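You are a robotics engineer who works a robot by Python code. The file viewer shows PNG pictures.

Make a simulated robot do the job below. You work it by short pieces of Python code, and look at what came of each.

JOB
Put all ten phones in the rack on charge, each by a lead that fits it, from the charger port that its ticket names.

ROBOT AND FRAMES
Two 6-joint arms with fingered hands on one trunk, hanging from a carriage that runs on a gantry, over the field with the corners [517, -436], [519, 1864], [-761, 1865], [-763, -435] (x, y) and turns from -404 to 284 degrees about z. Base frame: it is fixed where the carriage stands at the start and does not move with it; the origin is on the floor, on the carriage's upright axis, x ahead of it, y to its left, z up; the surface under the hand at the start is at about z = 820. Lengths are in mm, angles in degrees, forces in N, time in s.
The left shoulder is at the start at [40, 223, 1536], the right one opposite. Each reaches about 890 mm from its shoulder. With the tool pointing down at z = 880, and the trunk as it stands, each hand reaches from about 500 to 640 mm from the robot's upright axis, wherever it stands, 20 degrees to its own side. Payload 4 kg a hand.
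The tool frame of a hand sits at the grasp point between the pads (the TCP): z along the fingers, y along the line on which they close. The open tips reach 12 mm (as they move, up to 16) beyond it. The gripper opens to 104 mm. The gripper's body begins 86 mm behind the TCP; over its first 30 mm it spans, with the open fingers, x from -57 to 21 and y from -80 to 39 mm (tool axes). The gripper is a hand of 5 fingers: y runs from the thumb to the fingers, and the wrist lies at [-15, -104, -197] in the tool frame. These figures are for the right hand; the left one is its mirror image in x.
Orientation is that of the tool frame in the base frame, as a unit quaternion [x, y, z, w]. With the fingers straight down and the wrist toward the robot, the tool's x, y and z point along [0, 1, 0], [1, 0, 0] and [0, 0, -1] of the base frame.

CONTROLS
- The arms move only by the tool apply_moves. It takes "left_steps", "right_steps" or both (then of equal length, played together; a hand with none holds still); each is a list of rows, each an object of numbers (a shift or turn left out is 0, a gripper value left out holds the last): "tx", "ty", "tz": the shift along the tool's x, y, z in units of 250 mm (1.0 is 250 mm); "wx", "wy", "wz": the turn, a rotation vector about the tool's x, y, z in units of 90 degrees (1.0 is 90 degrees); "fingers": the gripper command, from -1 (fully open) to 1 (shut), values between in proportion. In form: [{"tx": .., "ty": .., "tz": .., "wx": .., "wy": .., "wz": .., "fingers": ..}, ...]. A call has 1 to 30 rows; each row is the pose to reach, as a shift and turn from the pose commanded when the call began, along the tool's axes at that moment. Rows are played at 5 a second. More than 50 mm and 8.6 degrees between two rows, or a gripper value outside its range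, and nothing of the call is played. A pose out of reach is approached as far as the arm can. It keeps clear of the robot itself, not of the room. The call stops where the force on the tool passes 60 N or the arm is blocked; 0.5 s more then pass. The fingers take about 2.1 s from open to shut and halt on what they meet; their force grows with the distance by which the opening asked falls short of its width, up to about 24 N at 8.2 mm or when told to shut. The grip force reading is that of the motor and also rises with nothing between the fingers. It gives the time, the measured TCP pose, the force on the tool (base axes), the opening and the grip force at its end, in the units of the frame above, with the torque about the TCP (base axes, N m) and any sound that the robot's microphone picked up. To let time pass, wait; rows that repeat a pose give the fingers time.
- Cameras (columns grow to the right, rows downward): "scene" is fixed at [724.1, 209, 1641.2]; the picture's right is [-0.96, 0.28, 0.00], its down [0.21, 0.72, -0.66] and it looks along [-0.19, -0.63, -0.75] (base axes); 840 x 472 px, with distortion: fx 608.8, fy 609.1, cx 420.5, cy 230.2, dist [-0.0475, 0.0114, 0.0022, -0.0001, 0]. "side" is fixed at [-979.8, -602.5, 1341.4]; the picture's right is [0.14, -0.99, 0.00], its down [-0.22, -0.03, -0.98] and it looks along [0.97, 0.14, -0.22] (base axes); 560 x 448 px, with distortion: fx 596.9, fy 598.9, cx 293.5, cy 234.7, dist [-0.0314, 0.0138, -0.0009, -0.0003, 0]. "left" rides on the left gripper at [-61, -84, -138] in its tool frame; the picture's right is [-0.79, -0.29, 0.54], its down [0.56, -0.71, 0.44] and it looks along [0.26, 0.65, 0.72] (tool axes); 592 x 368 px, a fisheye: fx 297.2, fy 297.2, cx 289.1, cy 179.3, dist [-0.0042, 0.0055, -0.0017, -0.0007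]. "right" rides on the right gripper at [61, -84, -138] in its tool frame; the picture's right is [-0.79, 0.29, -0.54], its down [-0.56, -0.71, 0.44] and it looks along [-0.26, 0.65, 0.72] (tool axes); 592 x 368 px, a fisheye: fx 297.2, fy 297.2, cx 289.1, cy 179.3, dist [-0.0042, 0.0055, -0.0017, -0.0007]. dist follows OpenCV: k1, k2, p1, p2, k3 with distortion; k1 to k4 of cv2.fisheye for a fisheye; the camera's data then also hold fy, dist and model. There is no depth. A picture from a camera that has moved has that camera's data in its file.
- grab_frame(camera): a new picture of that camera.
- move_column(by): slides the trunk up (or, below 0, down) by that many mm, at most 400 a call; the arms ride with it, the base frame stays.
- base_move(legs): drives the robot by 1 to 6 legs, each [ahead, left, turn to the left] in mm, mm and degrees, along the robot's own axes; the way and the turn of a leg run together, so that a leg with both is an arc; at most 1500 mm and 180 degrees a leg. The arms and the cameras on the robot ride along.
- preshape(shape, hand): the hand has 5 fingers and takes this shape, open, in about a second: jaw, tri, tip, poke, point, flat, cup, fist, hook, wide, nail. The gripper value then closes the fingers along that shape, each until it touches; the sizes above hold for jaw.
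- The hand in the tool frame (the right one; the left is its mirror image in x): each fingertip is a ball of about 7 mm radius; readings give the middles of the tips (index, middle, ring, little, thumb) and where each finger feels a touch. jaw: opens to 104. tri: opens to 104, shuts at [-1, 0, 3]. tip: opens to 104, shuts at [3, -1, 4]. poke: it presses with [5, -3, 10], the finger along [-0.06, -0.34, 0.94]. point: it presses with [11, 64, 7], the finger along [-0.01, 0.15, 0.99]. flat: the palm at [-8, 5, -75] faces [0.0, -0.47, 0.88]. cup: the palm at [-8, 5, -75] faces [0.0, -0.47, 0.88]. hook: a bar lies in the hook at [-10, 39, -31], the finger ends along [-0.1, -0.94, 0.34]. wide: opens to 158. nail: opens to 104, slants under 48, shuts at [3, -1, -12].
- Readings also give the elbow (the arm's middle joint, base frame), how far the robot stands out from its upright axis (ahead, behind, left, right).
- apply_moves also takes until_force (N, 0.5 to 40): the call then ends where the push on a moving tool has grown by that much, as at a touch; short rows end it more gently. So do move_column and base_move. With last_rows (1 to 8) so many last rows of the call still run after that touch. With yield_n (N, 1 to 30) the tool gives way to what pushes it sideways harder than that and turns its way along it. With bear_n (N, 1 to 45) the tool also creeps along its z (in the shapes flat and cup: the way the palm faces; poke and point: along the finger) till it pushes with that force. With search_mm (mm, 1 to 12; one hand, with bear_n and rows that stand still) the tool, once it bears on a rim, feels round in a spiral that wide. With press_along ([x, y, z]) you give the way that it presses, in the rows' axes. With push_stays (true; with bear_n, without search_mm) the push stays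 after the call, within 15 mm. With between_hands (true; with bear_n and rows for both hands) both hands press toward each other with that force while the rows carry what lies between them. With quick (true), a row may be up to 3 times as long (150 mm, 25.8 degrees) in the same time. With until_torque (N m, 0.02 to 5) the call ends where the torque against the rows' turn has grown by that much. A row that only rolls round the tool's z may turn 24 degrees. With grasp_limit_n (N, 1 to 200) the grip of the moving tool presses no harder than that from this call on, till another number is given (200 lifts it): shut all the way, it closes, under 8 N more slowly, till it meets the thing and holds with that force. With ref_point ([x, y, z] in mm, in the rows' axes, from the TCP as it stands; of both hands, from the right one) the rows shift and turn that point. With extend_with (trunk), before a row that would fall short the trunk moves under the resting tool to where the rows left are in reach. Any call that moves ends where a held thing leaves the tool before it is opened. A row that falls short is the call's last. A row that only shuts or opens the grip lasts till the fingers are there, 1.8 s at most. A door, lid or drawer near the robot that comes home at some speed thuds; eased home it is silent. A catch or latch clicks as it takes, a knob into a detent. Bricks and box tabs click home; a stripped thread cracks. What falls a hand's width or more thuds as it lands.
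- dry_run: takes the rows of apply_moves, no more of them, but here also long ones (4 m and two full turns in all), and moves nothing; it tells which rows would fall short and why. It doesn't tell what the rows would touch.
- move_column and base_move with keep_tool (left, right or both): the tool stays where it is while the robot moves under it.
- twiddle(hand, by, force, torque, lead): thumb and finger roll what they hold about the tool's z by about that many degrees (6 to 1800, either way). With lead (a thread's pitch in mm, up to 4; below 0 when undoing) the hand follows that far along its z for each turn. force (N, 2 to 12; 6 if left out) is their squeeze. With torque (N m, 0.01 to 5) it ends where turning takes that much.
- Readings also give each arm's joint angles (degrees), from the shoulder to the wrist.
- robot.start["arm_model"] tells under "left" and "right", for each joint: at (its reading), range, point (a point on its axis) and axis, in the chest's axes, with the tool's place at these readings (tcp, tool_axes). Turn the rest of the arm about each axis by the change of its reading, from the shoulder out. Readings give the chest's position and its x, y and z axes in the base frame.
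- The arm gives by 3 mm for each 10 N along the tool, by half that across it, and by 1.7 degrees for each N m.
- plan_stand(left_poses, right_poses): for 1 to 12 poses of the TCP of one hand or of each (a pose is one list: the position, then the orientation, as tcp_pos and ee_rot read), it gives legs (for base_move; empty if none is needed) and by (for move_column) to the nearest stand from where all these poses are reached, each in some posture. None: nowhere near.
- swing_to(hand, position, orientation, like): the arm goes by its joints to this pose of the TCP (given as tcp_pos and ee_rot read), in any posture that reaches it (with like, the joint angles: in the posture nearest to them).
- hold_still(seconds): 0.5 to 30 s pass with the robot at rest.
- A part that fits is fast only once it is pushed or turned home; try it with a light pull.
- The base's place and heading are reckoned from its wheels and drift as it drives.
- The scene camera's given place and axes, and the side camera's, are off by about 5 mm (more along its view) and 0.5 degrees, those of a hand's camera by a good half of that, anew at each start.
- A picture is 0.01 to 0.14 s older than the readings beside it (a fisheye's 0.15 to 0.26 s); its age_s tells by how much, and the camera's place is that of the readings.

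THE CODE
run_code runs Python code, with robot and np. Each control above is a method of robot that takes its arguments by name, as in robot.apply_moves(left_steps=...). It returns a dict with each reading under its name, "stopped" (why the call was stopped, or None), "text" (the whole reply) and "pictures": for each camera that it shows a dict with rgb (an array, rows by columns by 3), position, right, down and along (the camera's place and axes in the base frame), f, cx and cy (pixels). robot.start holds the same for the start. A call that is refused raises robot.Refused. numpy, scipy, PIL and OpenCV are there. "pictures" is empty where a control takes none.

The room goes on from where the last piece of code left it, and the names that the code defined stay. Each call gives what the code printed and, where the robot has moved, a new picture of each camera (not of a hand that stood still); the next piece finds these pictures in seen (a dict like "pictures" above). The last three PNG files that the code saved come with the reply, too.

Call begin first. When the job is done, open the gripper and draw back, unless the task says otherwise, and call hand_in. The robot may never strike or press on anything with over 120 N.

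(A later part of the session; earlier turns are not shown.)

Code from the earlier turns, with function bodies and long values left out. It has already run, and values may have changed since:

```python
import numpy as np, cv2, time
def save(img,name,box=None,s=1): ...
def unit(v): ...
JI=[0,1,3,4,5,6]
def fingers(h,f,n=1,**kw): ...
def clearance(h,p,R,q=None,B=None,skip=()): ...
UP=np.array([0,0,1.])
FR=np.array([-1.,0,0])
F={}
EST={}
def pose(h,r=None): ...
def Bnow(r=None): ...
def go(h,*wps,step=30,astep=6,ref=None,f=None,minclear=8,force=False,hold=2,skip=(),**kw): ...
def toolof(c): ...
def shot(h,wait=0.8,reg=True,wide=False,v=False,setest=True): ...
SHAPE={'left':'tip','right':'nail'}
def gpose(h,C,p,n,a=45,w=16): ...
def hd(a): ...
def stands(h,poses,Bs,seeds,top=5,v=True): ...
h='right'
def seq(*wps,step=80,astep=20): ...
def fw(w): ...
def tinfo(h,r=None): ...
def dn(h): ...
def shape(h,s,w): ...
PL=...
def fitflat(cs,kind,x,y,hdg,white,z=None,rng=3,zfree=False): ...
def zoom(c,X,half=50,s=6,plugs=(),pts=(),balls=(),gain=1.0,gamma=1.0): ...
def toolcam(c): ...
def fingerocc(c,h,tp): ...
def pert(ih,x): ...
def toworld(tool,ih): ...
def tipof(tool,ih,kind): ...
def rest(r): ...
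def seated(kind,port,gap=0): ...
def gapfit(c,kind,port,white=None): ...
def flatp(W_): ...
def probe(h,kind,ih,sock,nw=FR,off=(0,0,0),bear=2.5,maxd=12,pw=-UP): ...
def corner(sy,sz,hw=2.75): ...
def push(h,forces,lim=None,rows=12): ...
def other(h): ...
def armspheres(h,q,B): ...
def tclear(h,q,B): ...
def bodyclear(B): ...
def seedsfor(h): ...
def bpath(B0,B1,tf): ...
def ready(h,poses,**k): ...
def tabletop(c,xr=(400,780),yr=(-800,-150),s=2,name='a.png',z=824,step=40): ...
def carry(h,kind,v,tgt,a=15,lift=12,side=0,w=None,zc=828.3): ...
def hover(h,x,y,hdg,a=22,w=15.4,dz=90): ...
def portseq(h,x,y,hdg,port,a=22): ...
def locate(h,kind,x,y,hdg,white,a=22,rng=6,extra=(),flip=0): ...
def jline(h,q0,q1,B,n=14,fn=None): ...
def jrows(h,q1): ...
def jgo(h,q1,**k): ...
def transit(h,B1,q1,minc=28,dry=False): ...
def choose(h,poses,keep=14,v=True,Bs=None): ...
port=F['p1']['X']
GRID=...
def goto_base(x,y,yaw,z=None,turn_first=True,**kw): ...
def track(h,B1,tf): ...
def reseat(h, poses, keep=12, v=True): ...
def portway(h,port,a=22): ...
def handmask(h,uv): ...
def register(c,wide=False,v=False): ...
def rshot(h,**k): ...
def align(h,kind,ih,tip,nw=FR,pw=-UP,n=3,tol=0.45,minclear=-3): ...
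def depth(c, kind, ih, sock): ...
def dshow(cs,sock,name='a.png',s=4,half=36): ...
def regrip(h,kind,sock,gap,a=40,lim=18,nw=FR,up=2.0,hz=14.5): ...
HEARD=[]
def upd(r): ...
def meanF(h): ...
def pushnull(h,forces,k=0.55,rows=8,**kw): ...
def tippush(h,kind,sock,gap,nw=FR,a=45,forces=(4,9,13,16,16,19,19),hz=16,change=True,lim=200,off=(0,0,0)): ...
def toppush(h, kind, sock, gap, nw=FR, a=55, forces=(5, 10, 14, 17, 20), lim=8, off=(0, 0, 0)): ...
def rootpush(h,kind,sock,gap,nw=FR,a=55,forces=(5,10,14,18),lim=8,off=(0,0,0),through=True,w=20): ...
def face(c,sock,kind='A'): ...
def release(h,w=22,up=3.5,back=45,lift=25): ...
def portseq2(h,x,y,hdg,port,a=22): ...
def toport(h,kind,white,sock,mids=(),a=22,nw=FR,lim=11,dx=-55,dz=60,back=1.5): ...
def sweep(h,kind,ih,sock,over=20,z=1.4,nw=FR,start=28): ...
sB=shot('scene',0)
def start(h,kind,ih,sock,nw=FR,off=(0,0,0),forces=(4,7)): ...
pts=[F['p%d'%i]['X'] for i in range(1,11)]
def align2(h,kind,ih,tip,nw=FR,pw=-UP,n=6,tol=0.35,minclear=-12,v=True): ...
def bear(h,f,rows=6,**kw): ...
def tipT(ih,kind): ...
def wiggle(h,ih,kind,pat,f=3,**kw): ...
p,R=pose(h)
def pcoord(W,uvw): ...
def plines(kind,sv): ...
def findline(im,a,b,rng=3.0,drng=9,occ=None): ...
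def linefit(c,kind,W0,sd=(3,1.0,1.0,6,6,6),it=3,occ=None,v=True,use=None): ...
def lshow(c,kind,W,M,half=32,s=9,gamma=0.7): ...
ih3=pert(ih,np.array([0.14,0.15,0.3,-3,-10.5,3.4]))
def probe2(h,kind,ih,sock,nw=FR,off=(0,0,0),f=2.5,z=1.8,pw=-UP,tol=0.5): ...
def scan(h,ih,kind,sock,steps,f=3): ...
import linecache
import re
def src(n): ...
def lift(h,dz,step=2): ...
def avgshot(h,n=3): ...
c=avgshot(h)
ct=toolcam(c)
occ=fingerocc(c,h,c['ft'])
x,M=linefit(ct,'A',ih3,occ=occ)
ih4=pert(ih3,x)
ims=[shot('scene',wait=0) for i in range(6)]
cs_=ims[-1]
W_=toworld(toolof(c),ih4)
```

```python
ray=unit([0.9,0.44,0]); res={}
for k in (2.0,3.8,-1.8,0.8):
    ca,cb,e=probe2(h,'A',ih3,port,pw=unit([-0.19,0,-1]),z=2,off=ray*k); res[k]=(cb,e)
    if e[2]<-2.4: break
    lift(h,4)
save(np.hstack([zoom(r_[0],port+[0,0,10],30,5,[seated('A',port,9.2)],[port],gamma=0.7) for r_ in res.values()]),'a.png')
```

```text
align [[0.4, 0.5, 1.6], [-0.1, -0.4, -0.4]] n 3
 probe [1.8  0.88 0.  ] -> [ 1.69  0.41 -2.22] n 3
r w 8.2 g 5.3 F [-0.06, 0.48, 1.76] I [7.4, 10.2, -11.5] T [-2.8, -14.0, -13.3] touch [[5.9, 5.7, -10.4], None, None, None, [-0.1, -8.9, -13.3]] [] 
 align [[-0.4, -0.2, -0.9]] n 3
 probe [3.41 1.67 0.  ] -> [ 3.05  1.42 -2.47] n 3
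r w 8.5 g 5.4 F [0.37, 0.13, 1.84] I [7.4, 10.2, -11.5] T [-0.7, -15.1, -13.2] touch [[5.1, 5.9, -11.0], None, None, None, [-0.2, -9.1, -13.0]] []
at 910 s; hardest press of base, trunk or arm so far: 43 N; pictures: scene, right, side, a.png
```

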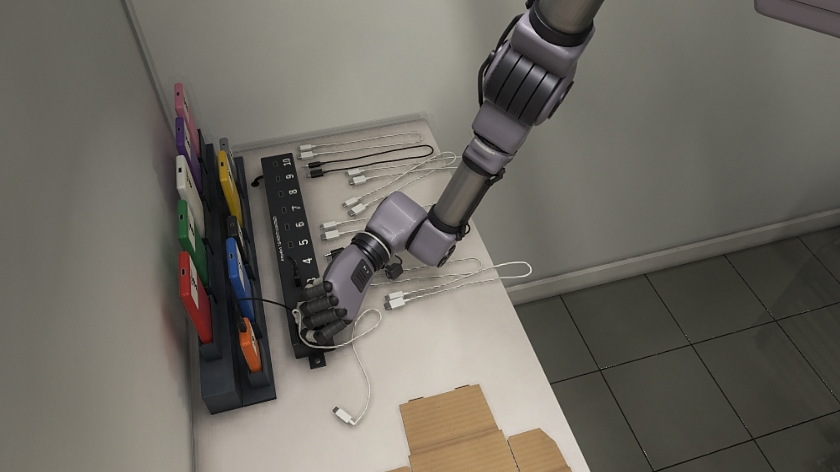

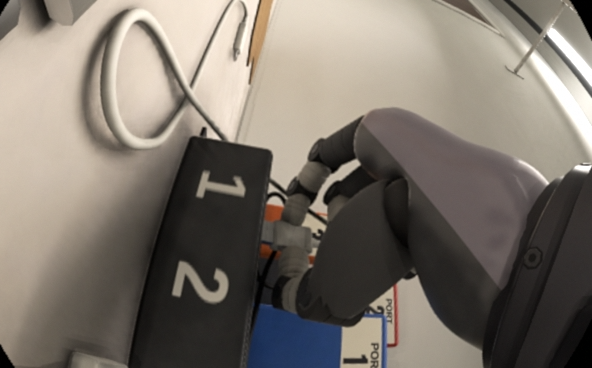

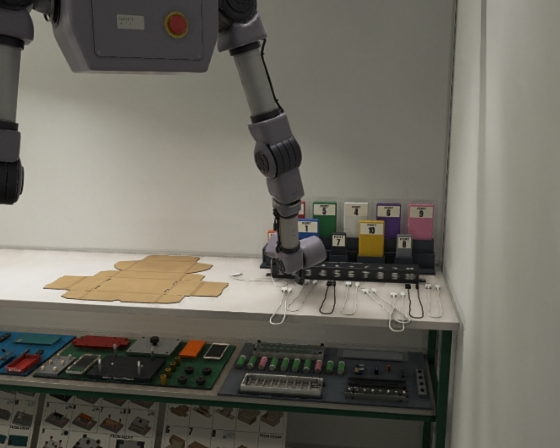

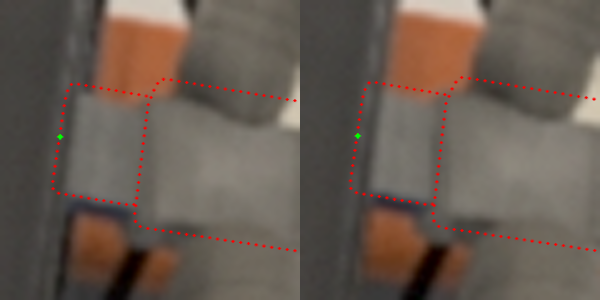

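```python
upd(robot.apply_moves(right_steps=[{'fingers':1.0}]*3,grasp_limit_n=11)); tinfo(h)
cs=scan(h,ih3,'A',port,[(-1.5,0.3),(-1.5,0),(-1.5,0),(-1.5,0)],f=3.5); tinfo(h)
save(np.hstack([zoom(c_,port+[0,0,10],30,5,[seated('A',port,9.2)],[port],gamma=0.7) for c_ in cs]),'a.png')
```

```text
r w 8.5 g 5.0 F [0.66, 0.22, 1.52] I [7.4, 10.2, -11.5] T [-0.7, -15.1, -13.2] touch [[5.5, 7.1, -11.6], None, None, None, [-0.1, -9.3, -12.4]] [] 
  step (-1.5, 0.3) e [ 2.14  2.13 -3.75] F [ 0.78 -0.08  2.77]
  step (-1.5, 0) e [ 0.67  2.05 -3.96] F [1.03 0.64 3.73]
  step (-1.5, 0) e [-0.68  2.14 -4.07] F [1.09 0.75 3.3 ]
  step (-1.5, 0) e [-1.91  2.01 -4.1 ] F [1.64 0.8  3.75]
r w 7.9 g 11.0 F [1.69, 1.09, 3.52] I [7.4, 10.2, -11.5] T [-2.2, -14.0, -13.1] touch [[5.1, 5.8, -9.7], None, None, None, [0.0, -9.2, -11.9]] []
at 919 s; hardest press of base, trunk or arm so far: 43 N; pictures: scene, right, side, a.png
```

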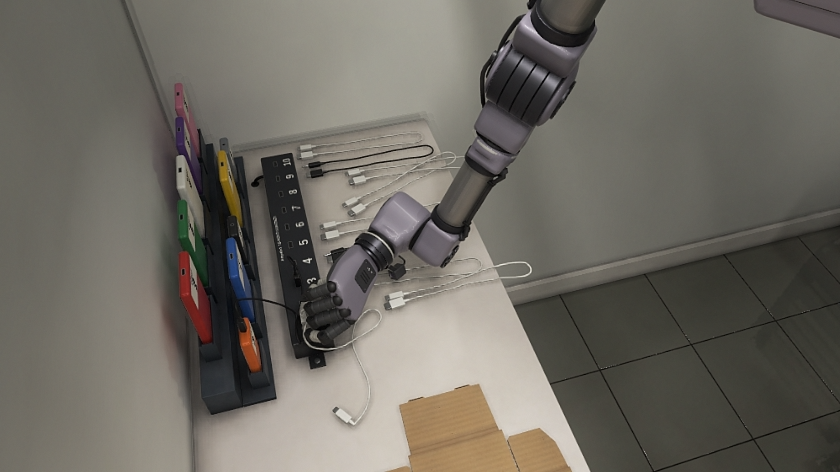

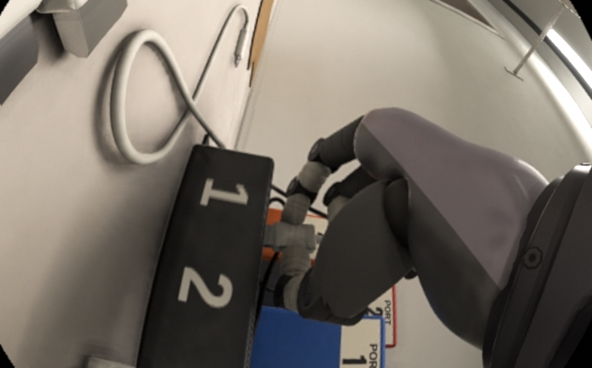

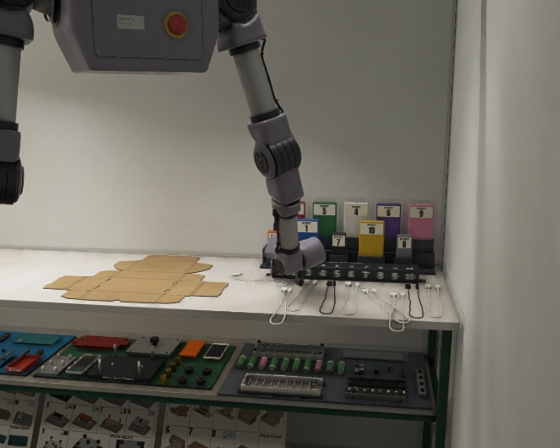

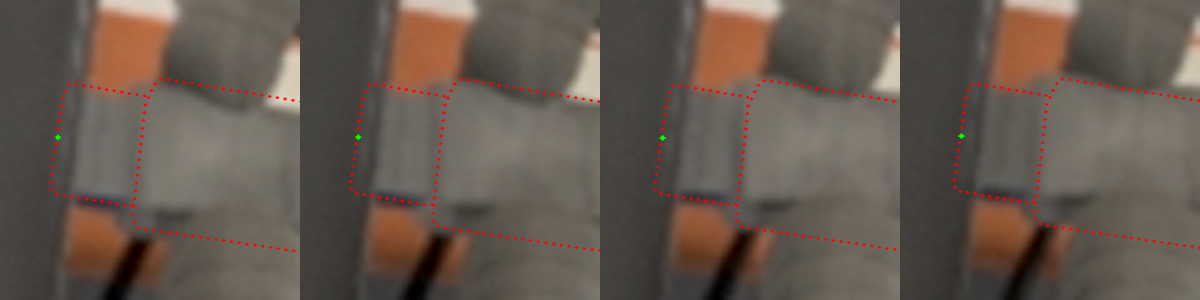

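```python
wiggle(h,ih3,'A',[(0.6,0.6,0)]*4,f=4)
pushnull(h,(6,8,9),k=0.4); c=rshot(h); print(tipof(toolof(c),ih3,'A')-port)
save(np.hstack([zoom(c,port+[0,0,10],36,7,[seated('A',port,g_)],[port],gamma=0.7) for g_ in (9.2,5)]),'a.png')
```

```text
F [1.39 0.21 3.66] -> push 6
  F [0.72 1.21 7.08] -> push 8
  F [0.49 0.74 7.31] -> push 9
r w 8.4 g 11.1 F [-0.05, 1.37, 7.08] I [7.3, 10.2, -12.3] T [-3.2, -12.8, -13.3] touch [[5.2, 6.3, -10.7], None, None, None, [-0.8, -8.8, -12.6]] [] 
[-0.06  3.14 -8.93]
at 929 s; hardest press of base, trunk or arm so far: 43 N; pictures: scene, right, side, a.png
```

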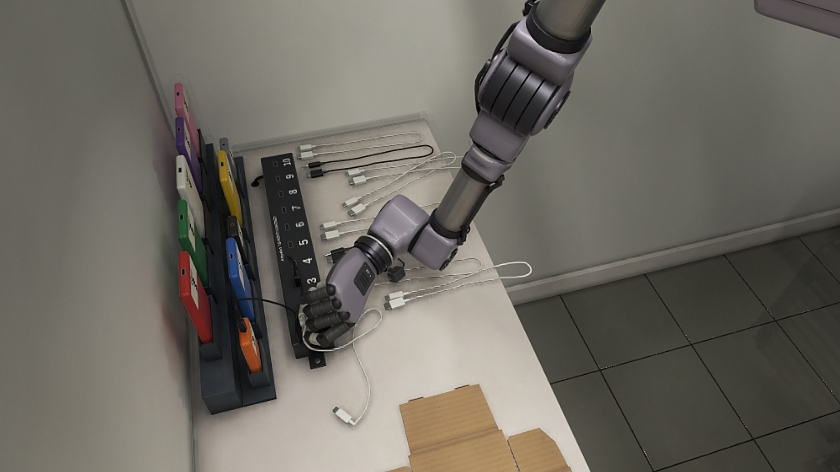

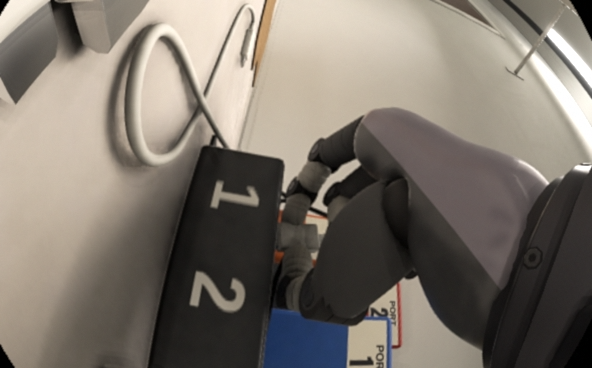

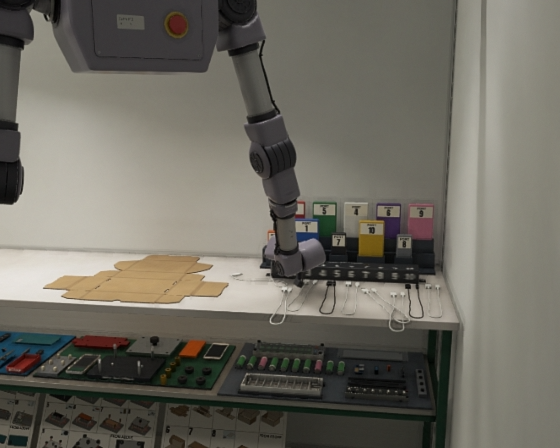

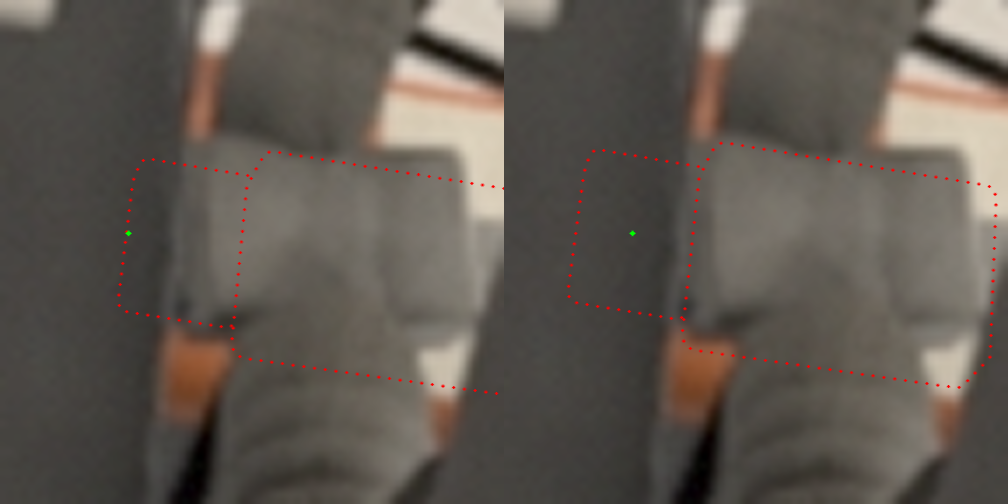

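```python
wiggle(h,ih3,'A',[(0,-y_,0) for y_ in (0.7,1.4,2.1,2.8,2.8,2.8,2.8)],f=6); c0=rshot(h); print(tipof(toolof(c0),ih3,'A')-port); tinfo(h)
release(h,w=22,up=2.0); c=rshot(h)
print(src('gapfit')); print(gapfit(c,'A',port,True))
save(np.hstack([zoom(c_,port+[0,0,10],36,7,[seated('A',port,4)],[port],gamma=0.7) for c_ in (c0,c)]),'a.png')
```

```text
[-0.29  1.78 -8.93]
r w 8.5 g 10.8 F [-0.3, 2.33, 4.79] I [7.3, 10.2, -12.3] T [-1.5, -14.4, -13.4] touch [[5.4, 5.9, -11.3], None, None, None, [0.6, -8.5, -13.5]] [] 
r w 23.6 g 0.0 F [-0.11, 0.65, 0.56] I [8.2, 17.2, -11.9] T [-0.2, -19.7, -12.7] touch None [] 
#47 def gapfit(c,kind,port,white=None):
    gs=np.arange(-1,12,0.25); s_=[escore(c,kind,*seated(kind,port,g)[1:],0.6,white,occ=lambda pts:np.linalg.norm(pts-proj(c,port+[0,0,-4]),axis=1)<0) for g in gs]; return gs[int(np.argmax(s_))]

5.0
at 938 s; hardest press of base, trunk or arm so far: 43 N; pictures: scene, right, side, a.png
```

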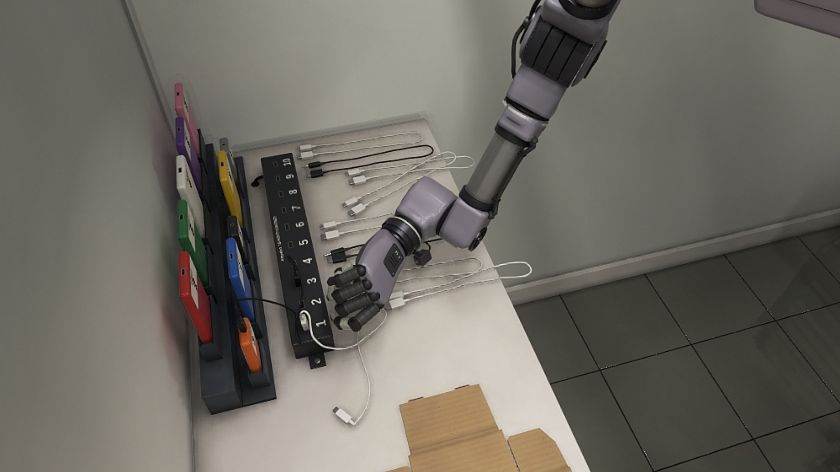

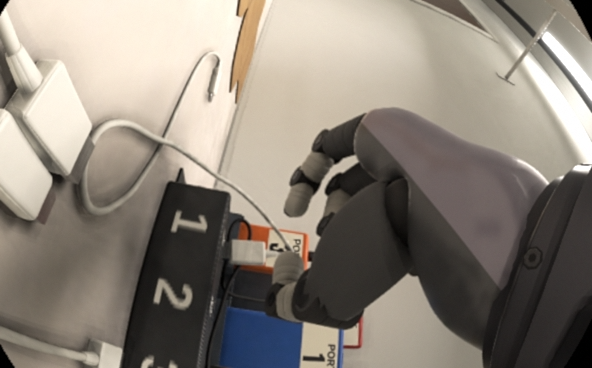

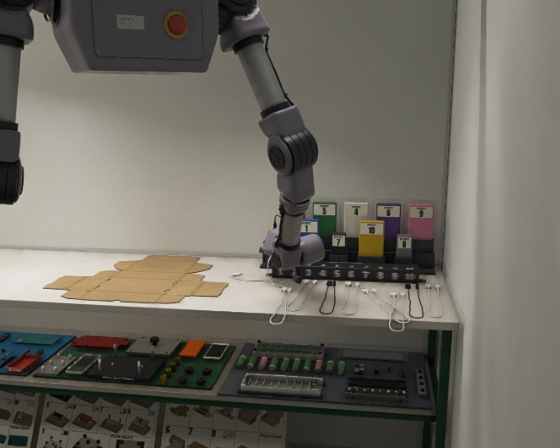

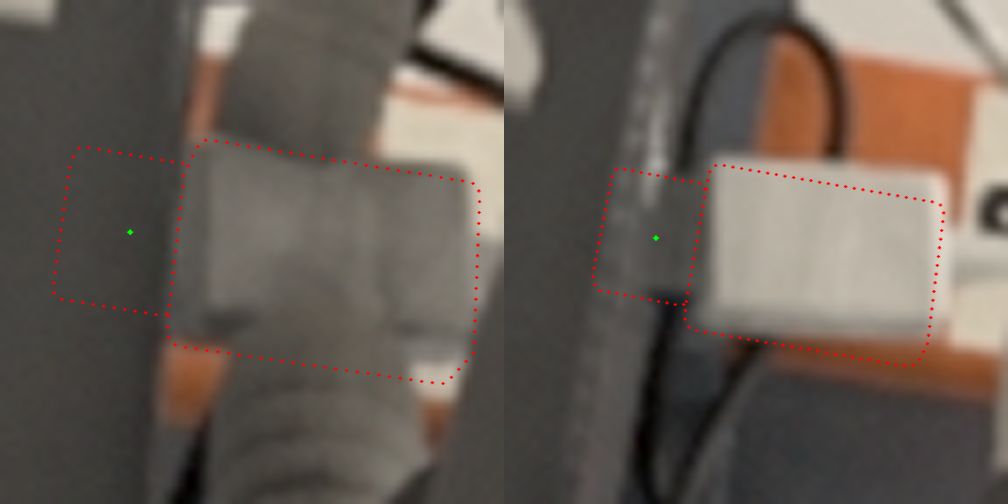

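```python
def rootgo(h,kind,sock,gap,nw=FR,a=55,off=(0,0,0),w=20,upto=14):
    X=sock+[0,0,gap+PL[kind]['L']+9.5]+np.array(off); zt=unit(-nw+[0,0,-0.6])
    if SHAPE[h]!='tip':
        g=gpose(h,X,-UP,nw,a,5); go(h,(g[0]+nw*80+[0,0,50],g[1]),minclear=-8); shape(h,'tip',w)
    else: fingers(h,fw(w),2)
    g=gpose(h,X,-UP,nw,a,5)
    go(h,(g[0]-zt*50,g[1]),minclear=-3); c0=rshot(h); r=go(h,(g[0]-zt*upto,g[1]),step=5,minclear=-3,until_force=3); c=rshot(h)
    if r['stopped']: print('touched on the way',rest(r))
    return [c0,c]
cs=rootgo(h,'A',port,4.7,off=(0,2,0),upto=18); tinfo(h); print(cs[-1]['tips']-port)
save(np.hstack([zoom(c_,port+[0,0,30],60,4,[seated('A',port,4.7)],[port],gamma=0.7) for c_ in cs]),'a.png')
```

```text
r w 18.3 g 0.1 F [0.07, -0.27, 0.12] I [7.6, 16.3, 3.4] T [-0.5, -17.9, 2.6] touch None [] 
[[-17.07  20.25  47.59]
 [-18.04 -14.85  45.89]]
at 948 s; hardest press of base, trunk or arm so far: 43 N; pictures: scene, right, side, a.png
```

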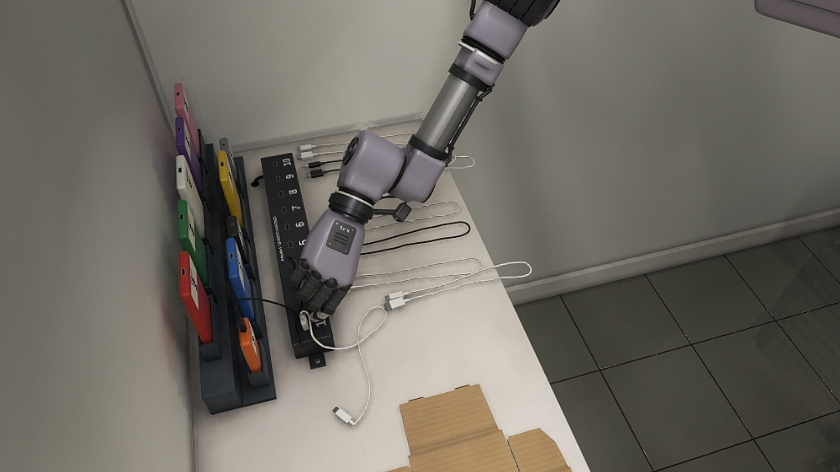

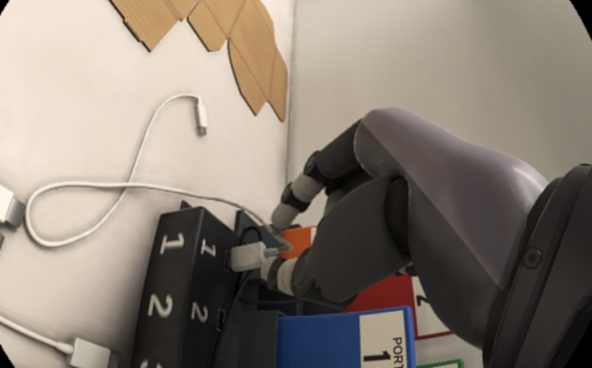

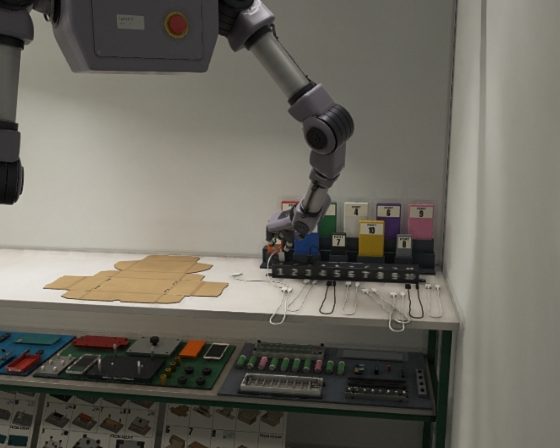

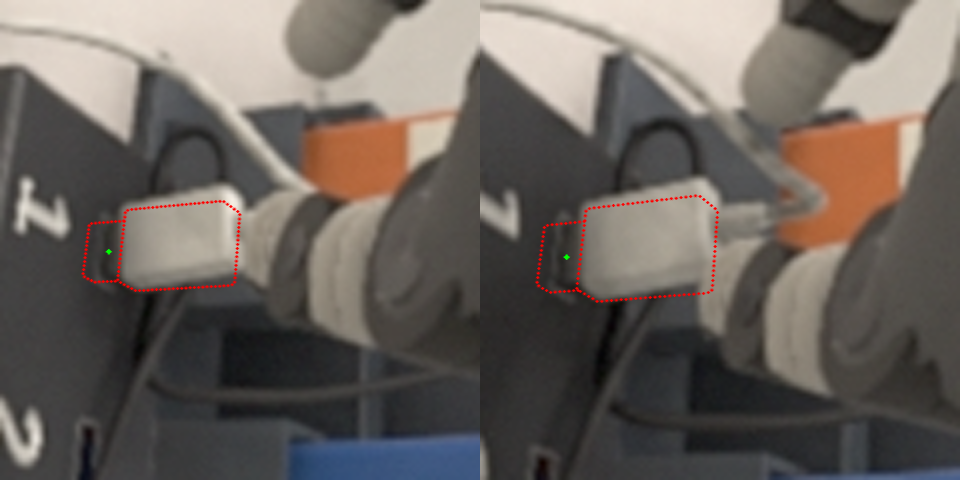

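```python
ok,cs=toppush(h,'A',port,4.7,off=(0,2,0),forces=(5,10,14,17))
print(ok,HEARD[-3:]); dshow(cs,port)
```

```text
r w 0.0 g 5.0 F [-1.13, 0.17, 1.96] I [6.0, 2.5, 4.0] T [-2.2, -8.8, 3.2] touch [[2.7, -1.0, 5.7], None, None, None, [0.9, -3.6, 6.0]] [] 
  tips [ 0.81 -0.88 37.87] 5
  F [-0.98  0.2   1.84] -> push 5
  F [-0.42  0.19  3.89] -> push 10
  F [-0.73  3.27  6.32] -> push 14
  F [-5.35  0.21 14.47] -> push 17
r w 0.0 g 8.0 F [-3.79, 0.69, 16.1] I [5.3, 3.5, 3.3] T [-3.6, -7.4, 1.3] touch [[5.6, 2.5, 8.9], None, None, None, [-2.9, -1.6, 6.0]] [] 
  tips [-0.77  3.43 32.68] snap False
False [(638.7, 'heard: snap'), (690.6, 'heard: pop')]
at 964 s; hardest press of base, trunk or arm so far: 43 N; pictures: scene, right, side, a.png
```

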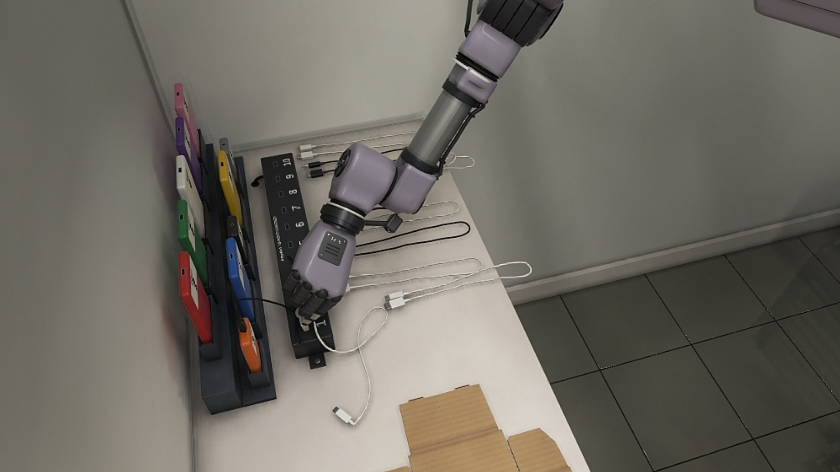

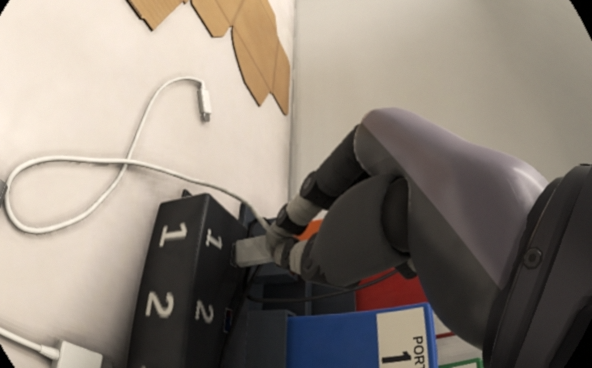

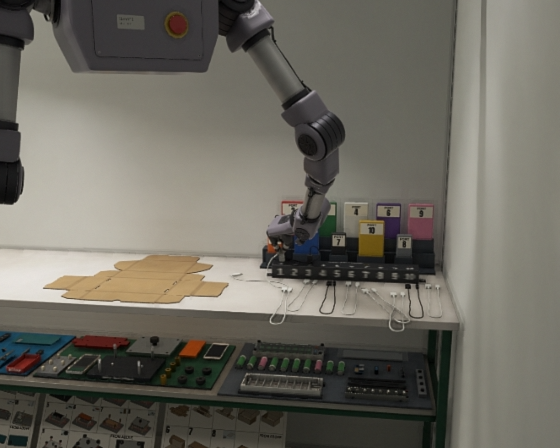

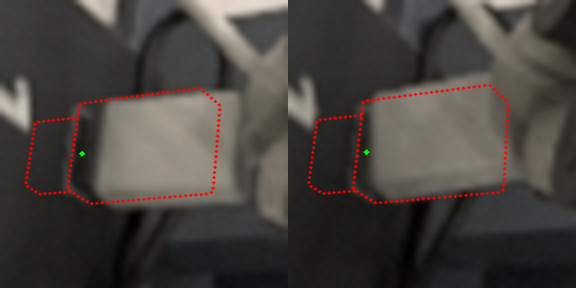

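```python
def shiftbear(h,d,f,n=8,**kw):
    R=pose(h)[1]; rows=[]
    for k in range(n):
        t=R.T@np.array([d[0],d[1],0.])*min(1,(k+1)/(n/2))/250; rows.append(dict(tx=float(t[0]),ty=float(t[1]),tz=float(t[2])))
    r=upd(robot.apply_moves(**{h+'_steps':rows},bear_n=f,press_along=dn(h),**kw)); EST[h]=None; return r
n0=len(HEARD); cs=[]
for d,f in (((-1.5,-2.5),9),((0,-1),13)):
    shiftbear(h,d,f); c=rshot(h); c['W']=seated('A',port,0); cs.append(c); print(np.mean(c['tips'],0)-port); tinfo(h)
    if len(HEARD)>n0: break
dshow(cs,port,s=6)
```

```text
[-0.66  3.37 33.12]
r w 0.0 g 7.7 F [-1.54, 3.51, 9.95] I [5.3, 3.5, 3.3] T [-4.3, -4.9, 2.6] touch [[5.1, 5.2, 10.3], None, None, None, [-1.8, -1.9, 5.7]] [] 
[-0.62  3.11 32.91]
r w 0.0 g 7.8 F [-1.85, 4.21, 12.26] I [5.3, 3.5, 3.3] T [-4.3, -4.9, 2.6] touch [[5.1, 4.0, 10.3], None, None, None, [-3.0, -1.3, 6.5]] []
at 970 s; hardest press of base, trunk or arm so far: 43 N; pictures: scene, side, a.png
```

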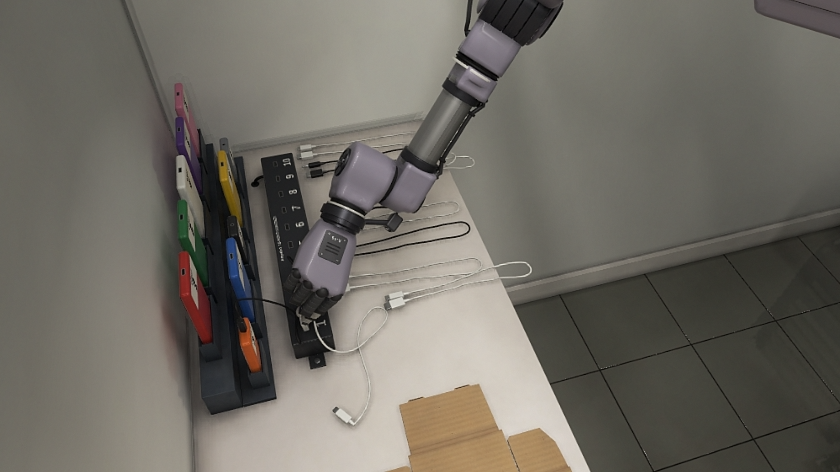

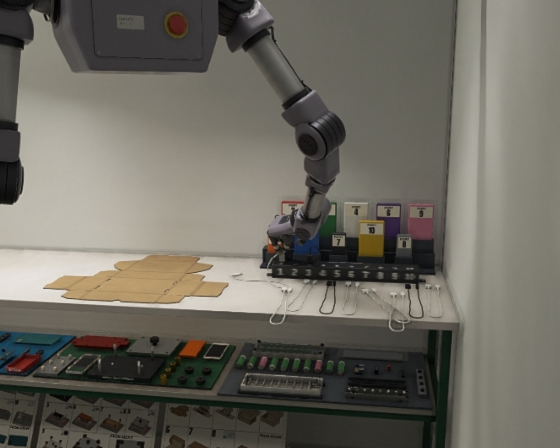

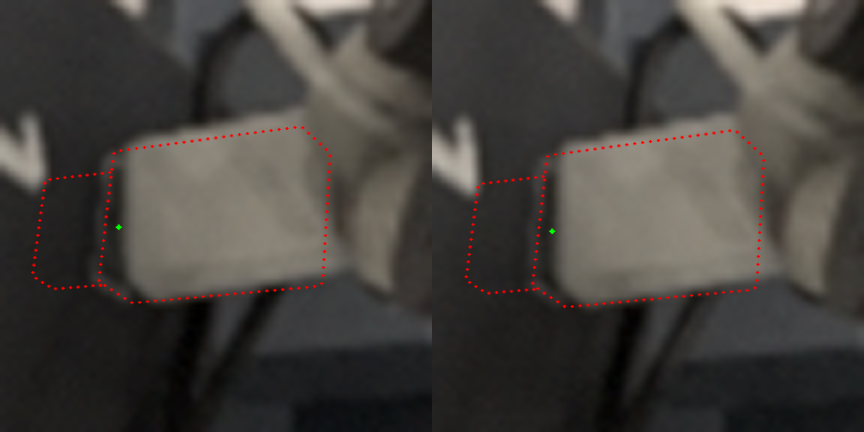

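```python
n0=len(HEARD); cs=[]
for d,f in (((0,-1.5),4),((0,1.5),14),((0,1),19)):
    shiftbear(h,d,f); c=rshot(h); c['W']=seated('A',port,0); cs.append(c); print(np.mean(c['tips'],0)-port); tinfo(h)
    if len(HEARD)>n0: break
dshow(cs,port,s=5)
```

```text
[-2.36  0.49 33.15]
r w 0.0 g 8.0 F [-1.16, 3.63, 4.69] I [6.2, 3.7, 4.5] T [-2.8, -5.1, 1.7] touch [[4.7, 4.9, 10.3], None, None, None, [-2.1, -0.2, 5.2]] [] 
>> heard: snap t 973.9
[-1.47  3.01 30.94]
r w 0.0 g 8.6 F [-1.04, 3.13, 13.85] I [6.2, 3.7, 4.5] T [-2.8, -5.1, 1.7] touch [[5.0, 5.8, 10.5], None, None, None, [-2.0, -1.5, 5.7]] []
at 975 s; hardest press of base, trunk or arm so far: 43 N; pictures: scene, side, a.png
```

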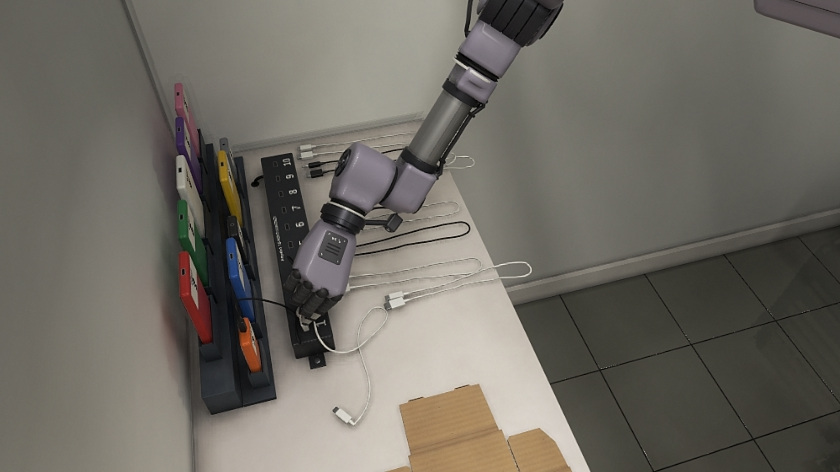

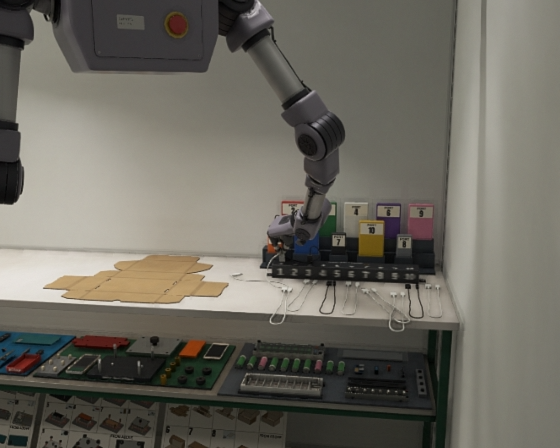

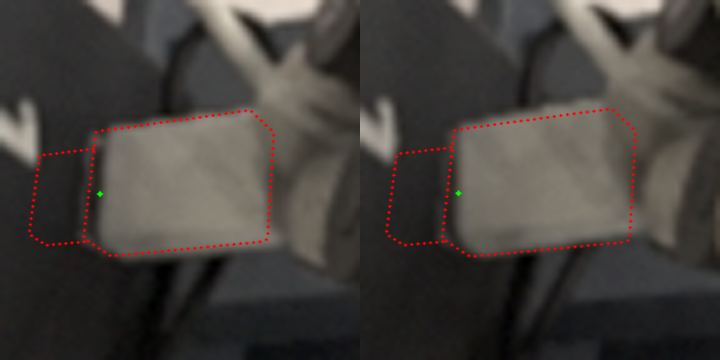

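```python
shiftbear(h,(0,0),17); c0=rshot(h); print(np.mean(c0['tips'],0)-port); tinfo(h)
shiftbear(h,(0.5,1.5),2); 
release(h,w=24,up=2.0,back=45,lift=35); c=rshot(h); print(gapfit(c,'A',port,True))
for c_ in (c0,c): c_['W']=seated('A',port,0)
dshow([c0,c],port,s=6)
p,R=pose(h); go(h,(p+[-60,-20,90],R)); sB=shot('scene',0); tabletop(sB,(520,900),(-480,-120),2.2)
```

```text
[-0.27  3.37 30.75]
r w 0.0 g 7.9 F [-1.73, 2.13, 16.66] I [6.2, 3.7, 4.5] T [-3.5, -4.1, 1.9] touch [[5.6, 5.1, 9.8], None, None, None, [-1.3, -0.8, 5.8]] [] 
r w 26.1 g 0.0 F [-0.4, 0.6, 0.37] I [7.6, 19.0, 3.6] T [0.5, -20.0, 2.0] touch None [] 
1.5
Traceback (most recent call last):
  File "code126", line 6, in <module>
    p,R=pose(h); go(h,(p+[-60,-20,90],R)); sB=shot('scene',0); tabletop(sB,(520,900),(-480,-120),2.2)
                 ~~^^^^^^^^^^^^^^^^^^^^^^
RuntimeError: path refused {'n': 4, 'bad': (3, 77), 'margin': 0, 'jump': 59, 'clear': (105.7, 'charger', 10, 0), 'q': array([-66.,  64.,   0., 121.,  97.,  34., -88.])}
at 986 s; hardest press of base, trunk or arm so far: 43 N; pictures: scene, right, side, a.png
```

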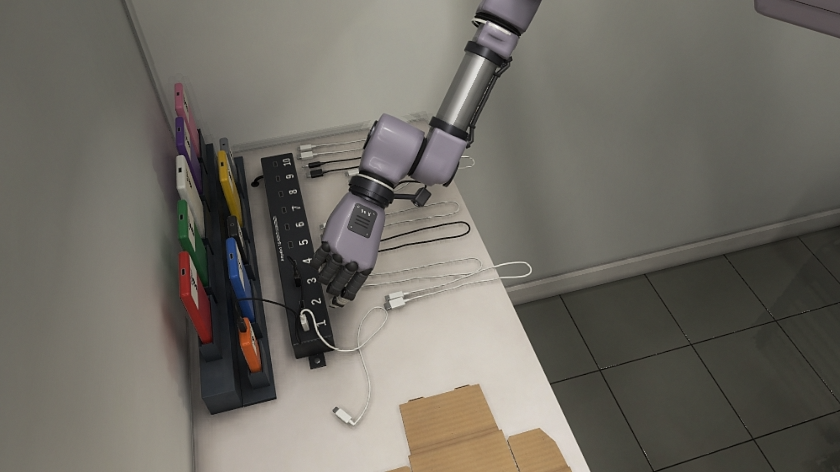

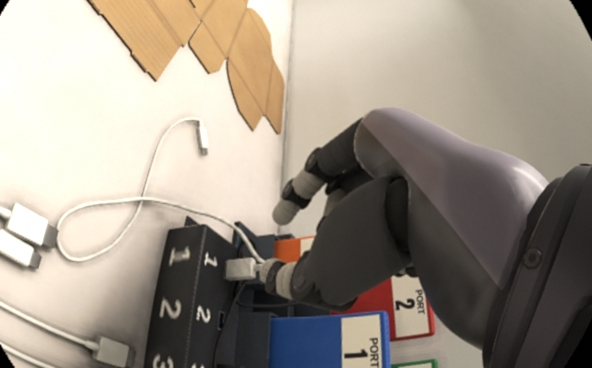

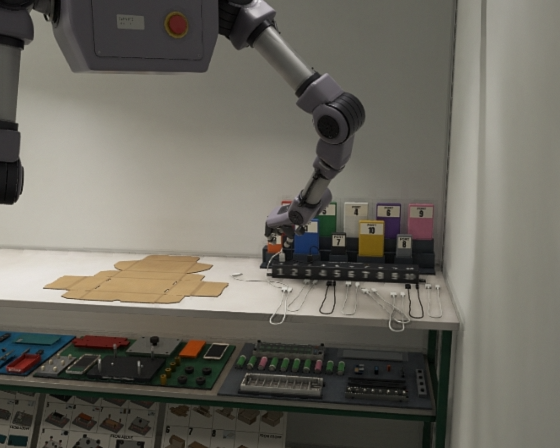

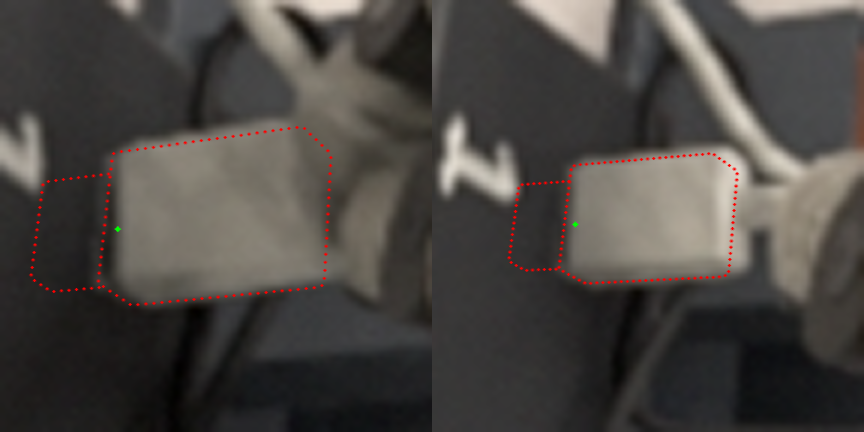

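```python
sB=shot('scene',0); tabletop(sB,(520,900),(-480,-120),2.2)
print(src('fitflat')); print(src('tabletop')); print(src('boxes')); print(src('portseq2')); print(src('hover')); print(src('seq'))
print(fitflat([sB,c],'C',700,-190,-35,True,rng=12))
```

```text
#29 def fitflat(cs,kind,x,y,hdg,white,z=None,rng=3,zfree=False):
    z=TZ+PL[kind]['T']/2 if z is None else z
    def f(v,sig): return -sum(escore(c,kind,(v[0],v[1],z+(v[3] if zfree else 0)),hd(v[2])+(UP*np.tan(np.radians(v[4])) if zfree else 0),UP,sig,white) for c in cs)/len(cs)
    G=[(x+dx,y+dy,hdg+da)+((0,0) if zfree else ()) for dx in np.arange(-rng,rng+.1,1.5) for dy in np.arange(-rng,rng+.1,1.5) for da in (-6,0,6)]
    v=np.array(min(G,key=lambda v:f(v,1.2)),float); st=np.array([1,1,3,1.5,4])[:len(v)]
    for sig in (1.2,0.6):
        s=minimize(f,v,args=(sig,),method='Nelder-Mead',options=dict(initial_simplex=np.vstack([v,v+np.diag(st)]),xatol=0.05,fatol=1e-4)); v=s.x; st=st/2
    return v,-s.fun

#68 def tabletop(c,xr=(400,780),yr=(-800,-150),s=2,name='a.png',z=824,step=40): save(grid(ortho(c,z,xr,yr,s),xr,yr,s,step),name)

#40 def boxes():
    B=_boxes(); B['charger']=([704.4,-730,800],[764,-291,861.6]); return B

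#98 def portseq2(h,x,y,hdg,port,a=22):
    hv,g=hover(h,x,y,hdg,a,dz=110); i1=gpose(h,port+[-55,0,75],-UP,FR,a,15.4); i2=gpose(h,port+[0,0,14],-UP,FR,a,15.4)
    up=(g[0]+[0,0,70],g[1]); r1=gpose(h,port+[-60,0,85],-UP,FR,55,15.4); r2=gpose(h,port+[0,0,32],-UP,FR,55,15.4)
    return seq(hv,g,up,i1,i2,i1,r1,r2)

#68 def hover(h,x,y,hdg,a=22,w=15.4,dz=90):
    g=gpose(h,(x,y,828.3),hd(hdg),UP,a,w); return (g[0]-25*hd(hdg)+[0,0,dz],g[1]),g

#19 def seq(*wps,step=80,astep=20):
    out=[wps[0]]
    for a_,b_ in zip(wps[:-1],wps[1:]): out+=interp(a_[0],a_[1],b_[0],b_[1],step,astep)
    return out

(array([ 714.86, -187.42,  -53.47]), np.float64(0.3086228214663532))
at 986 s; hardest press of base, trunk or arm so far: 43 N; pictures: a.png
```

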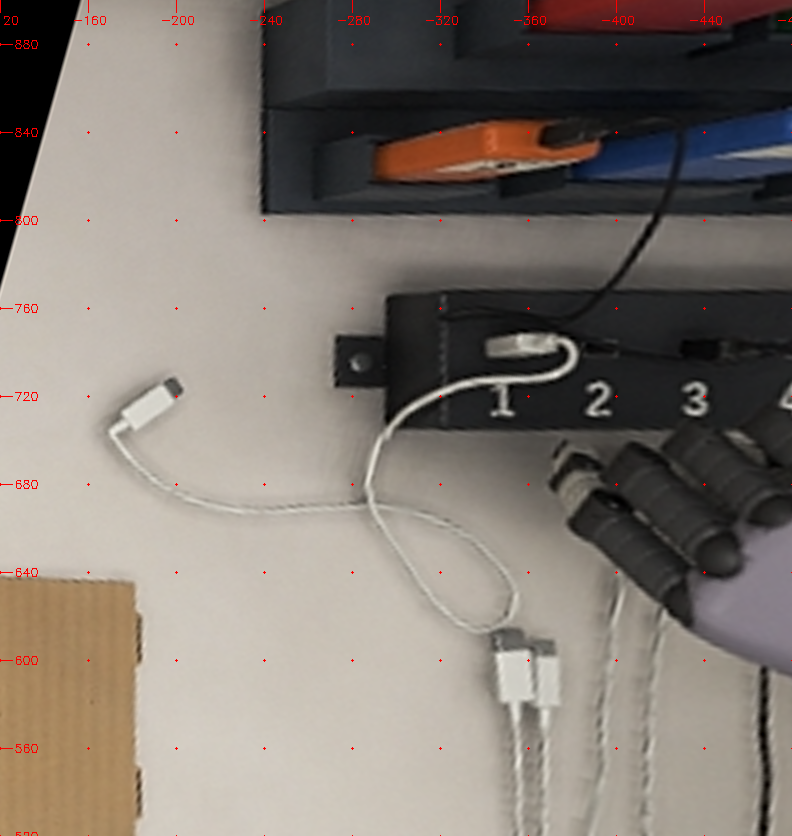

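```python
sock=F['s_blue']['X']; v=np.array([714.9,-187.4,-53.5])
p,R=pose(h); go(h,(p+[-30,0,35],R)); shape(h,'nail',20)
def phoneseq(h,x,y,hdg,sock,kind='C',a=22,nw=FR,root=True):
    W=PL[kind]['W']; hv,g=hover(h,x,y,hdg,a,W,dz=110); up=(g[0]+[0,0,90],g[1])
    i1=gpose(h,sock+70*nw+[0,0,45],-UP,nw,a,W); i2=gpose(h,sock+[0,0,14],-UP,nw,a,W)
    r1=gpose(h,sock+70*nw+[0,0,75],-UP,nw,55,W); r2=gpose(h,sock+[0,0,32],-UP,nw,55,W)
    return seq(hv,g,up,i1,i2,i1,r1,r2) if root else seq(hv,g,up,i1,i2)
for root in (True,False):
    s2=phoneseq(h,*v,sock,root=root); print(len(s2),min(clearance(h,*s) for s in s2))
    try: B,q=choose(h,s2)
    except Exception as e: print(e)
```

```text
Traceback (most recent call last):
  File "code128", line 2, in <module>
    p,R=pose(h); go(h,(p+[-30,0,35],R)); shape(h,'nail',20)
                 ~~^^^^^^^^^^^^^^^^^^^^
RuntimeError: path refused {'n': 2, 'bad': None, 'margin': 12, 'jump': 68, 'clear': (101.1, 'charger', 10, 0), 'q': array([-54.,  45.,   0., 109.,  85.,  11., -87.])}
at 986 s; hardest press of base, trunk or arm so far: 43 N; pictures: none, as the robot has not moved
```

```python
import contextlib
@contextlib.contextmanager
def asshape(h,s):
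    o=SHAPE[h]; SHAPE[h]=s
    try: yield
    finally: SHAPE[h]=o
def phoneseq(h,x,y,hdg,sock,kind='C',a=22,nw=FR,root=True):
    with asshape(h,'nail'):
        W=PL[kind]['W']; hv,g=hover(h,x,y,hdg,a,W,dz=110); up=(g[0]+[0,0,90],g[1])
        i1=gpose(h,sock+70*nw+[0,0,45],-UP,nw,a,W); i2=gpose(h,sock+[0,0,14],-UP,nw,a,W)
        r1=gpose(h,sock+70*nw+[0,0,75],-UP,nw,55,W); r2=gpose(h,sock+[0,0,32],-UP,nw,55,W)
    return seq(hv,g,up,i1,i2,i1,r1,r2) if root else seq(hv,g,up,i1,i2)
import time
for root in (True,False):
    t0=time.time(); s2=phoneseq(h,*v,sock,root=root); print(len(s2),min(clearance(h,*s) for s in s2))
    try: B,q=choose(h,s2)
    except Exception as e: print(e)
    print(time.time()-t0)
print(Bnow(),len(GRID[h]),GRID[h].min(0),GRID[h].max(0))
```

```text
19 (4.3, 'blue', 10)
no stand (0 raw)
11.742109060287476
14 (4.3, 'blue', 10)
no stand (0 raw)
13.449477195739746
[ 202.85 -119.39 1539.6    39.86] 7020 [ -50. -420. 1340.  -40.] [ 200.  180. 1590.  100.]
at 986 s; hardest press of base, trunk or arm so far: 43 N; pictures: none, as the robot has not moved
```

```python
with asshape(h,'nail'):
    hv,g=hover(h,*v,22,10.6,dz=110); up=(g[0]+[0,0,90],g[1])
    i1=gpose(h,sock+70*FR+[0,0,45],-UP,FR,22,10.6); i2=gpose(h,sock+[0,0,14],-UP,FR,22,10.6)
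    r1=gpose(h,sock+70*FR+[0,0,75],-UP,FR,55,10.6); r2=gpose(h,sock+[0,0,32],-UP,FR,55,10.6)
    m1=gpose(h,(660,-270,930),hd(-10),UP,22,10.6)
for nm,s_ in (('pick',seq(hv,g,up)),('pick+m1',seq(hv,g,up,m1)),('ins',seq(i1,i2)),('ins+root',seq(i1,i2,i1,r1,r2)),('m1+ins',seq(m1,i1,i2))):
    print(nm); out=stands(h,s_,GRID[h],seedsfor(h),top=3); print(len(out))
print(seedsfor(h),JI, robot.start['arm_model']['right'])
```

```text
pick
29 [ 150.  -20. 1490.   70.] margin 29 clear 59 q5 80 [ -35   59   69 -108   86   33] [ -32   57   62 -111   85   27]
29 [ 150.  -20. 1490.   70.] margin 29 clear 59 q5 80 [ -35   59   69 -108   86   33] [ -32   57   62 -111   85   27]
27 [ 150. -320. 1490.  100.] margin 27 clear 61 q5 82 [ -37   61   82   91  -82 -114] [ -35   57   76   88  -83 -119]
1039
pick+m1
20 [ 200. -370. 1490.  100.] margin 20 clear 42 q5 83 [-24  55  61 -97  90  51] [ -42   53   91 -123   87   42]
20 [ 200. -370. 1490.  100.] margin 20 clear 42 q5 83 [-24  55  61 -97  90  51] [ -42   53   91 -123   87   42]
19 [ 200. -220. 1540.   90.] margin 19 clear 57 q5 82 [ -32   45   88   69  -89 -113] [ -47   26  102   23  -92 -142]
509
ins
53 [ 200.  -20. 1340.    0.] margin 53 clear 137 q5 42 [  0  40  83 -57  42  27] [ 16  30  63 -65  51  22]
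53 [ 200.  -20. 1340.    0.] margin 53 clear 137 q5 42 [  0  40  83 -57  42  27] [ 16  30  63 -65  51  22]
53 [ 200.  -20. 1340.    0.] margin 53 clear 137 q5 42 [  0  40  83 -57  42  27] [ 16  30  63 -65  51  22]
7349
ins+root
51 [ 150.  -70. 1390.   10.] margin 54 clear 171 q5 34 [ -6  38  80 -46  34  14] [ 24  37  56 -93  60  65]
51 [ 150.  -70. 1390.   10.] margin 54 clear 171 q5 34 [ -6  38  80 -46  34  14] [ 24  37  56 -93  60  65]
51 [ 150.  -70. 1390.   10.] margin 54 clear 171 q5 34 [ -6  38  80 -46  34  14] [ 24  37  56 -93  60  65]
3726
m1+ins
6 [ 100. -320. 1590.   80.] margin 6 clear 148 q5 14 [  -8   36   57 -157   89    6] [-33  31  45  59  55 -58]
6 [ 100. -320. 1590.   80.] margin 6 clear 148 q5 14 [  -8   36   57 -157   89    6] [-33  31  45  59  55 -58]
5 [ 100. -270. 1590.   80.] margin 5 clear 189 q5 19 [ -16   39   60 -153   85    8] [-24  29  20  46  65 -42]
31
[[   0.   20.    0.   70.  120.   60.  -30.]
 [   0.   20.    0.   70.  -50.  -60.  130.]
 [   0.   20.    0.   70.  -30.   40.    0.]
 [   0.   20.    0.   70.  -90.   65.  105.]
 [   0.   20.    0.   70.   90.  -55. -100.]
 [   0.   20.    0.   70.    0.  -50.   20.]
 [   0.   20.    0.   70.  130.   60. -130.]] [0, 1, 3, 4, 5, 6] {'at': [-11.14, 43.13, 0.0, 107.01, 33.76, -55.28, 14.04], 'range': [[-66.0, 170.0], [-23.0, 147.0], [0.0, 0.0], [2.0, 144.0], [-164.0, 164.0], [-115.0, 115.0], [-172.0, 172.0]], 'point': [[40.0, -152.3, 0.0], [40.0, -223.0, 0.0], [25.4, -293.6, -73.9], [21.2, -458.3, -252.2], [122.6, -458.3, -272.2], [340.5, -477.0, -257.9], [373.6, -477.0, -301.9]], 'axis': [[0.0, -1.0, 0.0], [-0.9812, 0.0, 0.1932], [0.0, 0.0, 0.0], [0.1321, -0.7297, 0.6708], [0.9795, 0.2, 0.0247], [0.1944, -0.97, 0.1457], [0.6015, 0.0005, -0.7989]], 'slides': [False, False, False, False, False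, False, False], 'tcp': [444.8, -461.9, -455.2], 'tool_axes': [[-0.0006, 1.0, 0.0002], [1.0, 0.0006, -0.0004], [-0.0004, 0.0002, -1.0]]}
at 986 s; hardest press of base, trunk or arm so far: 43 N; pictures: none, as the robot has not moved
```

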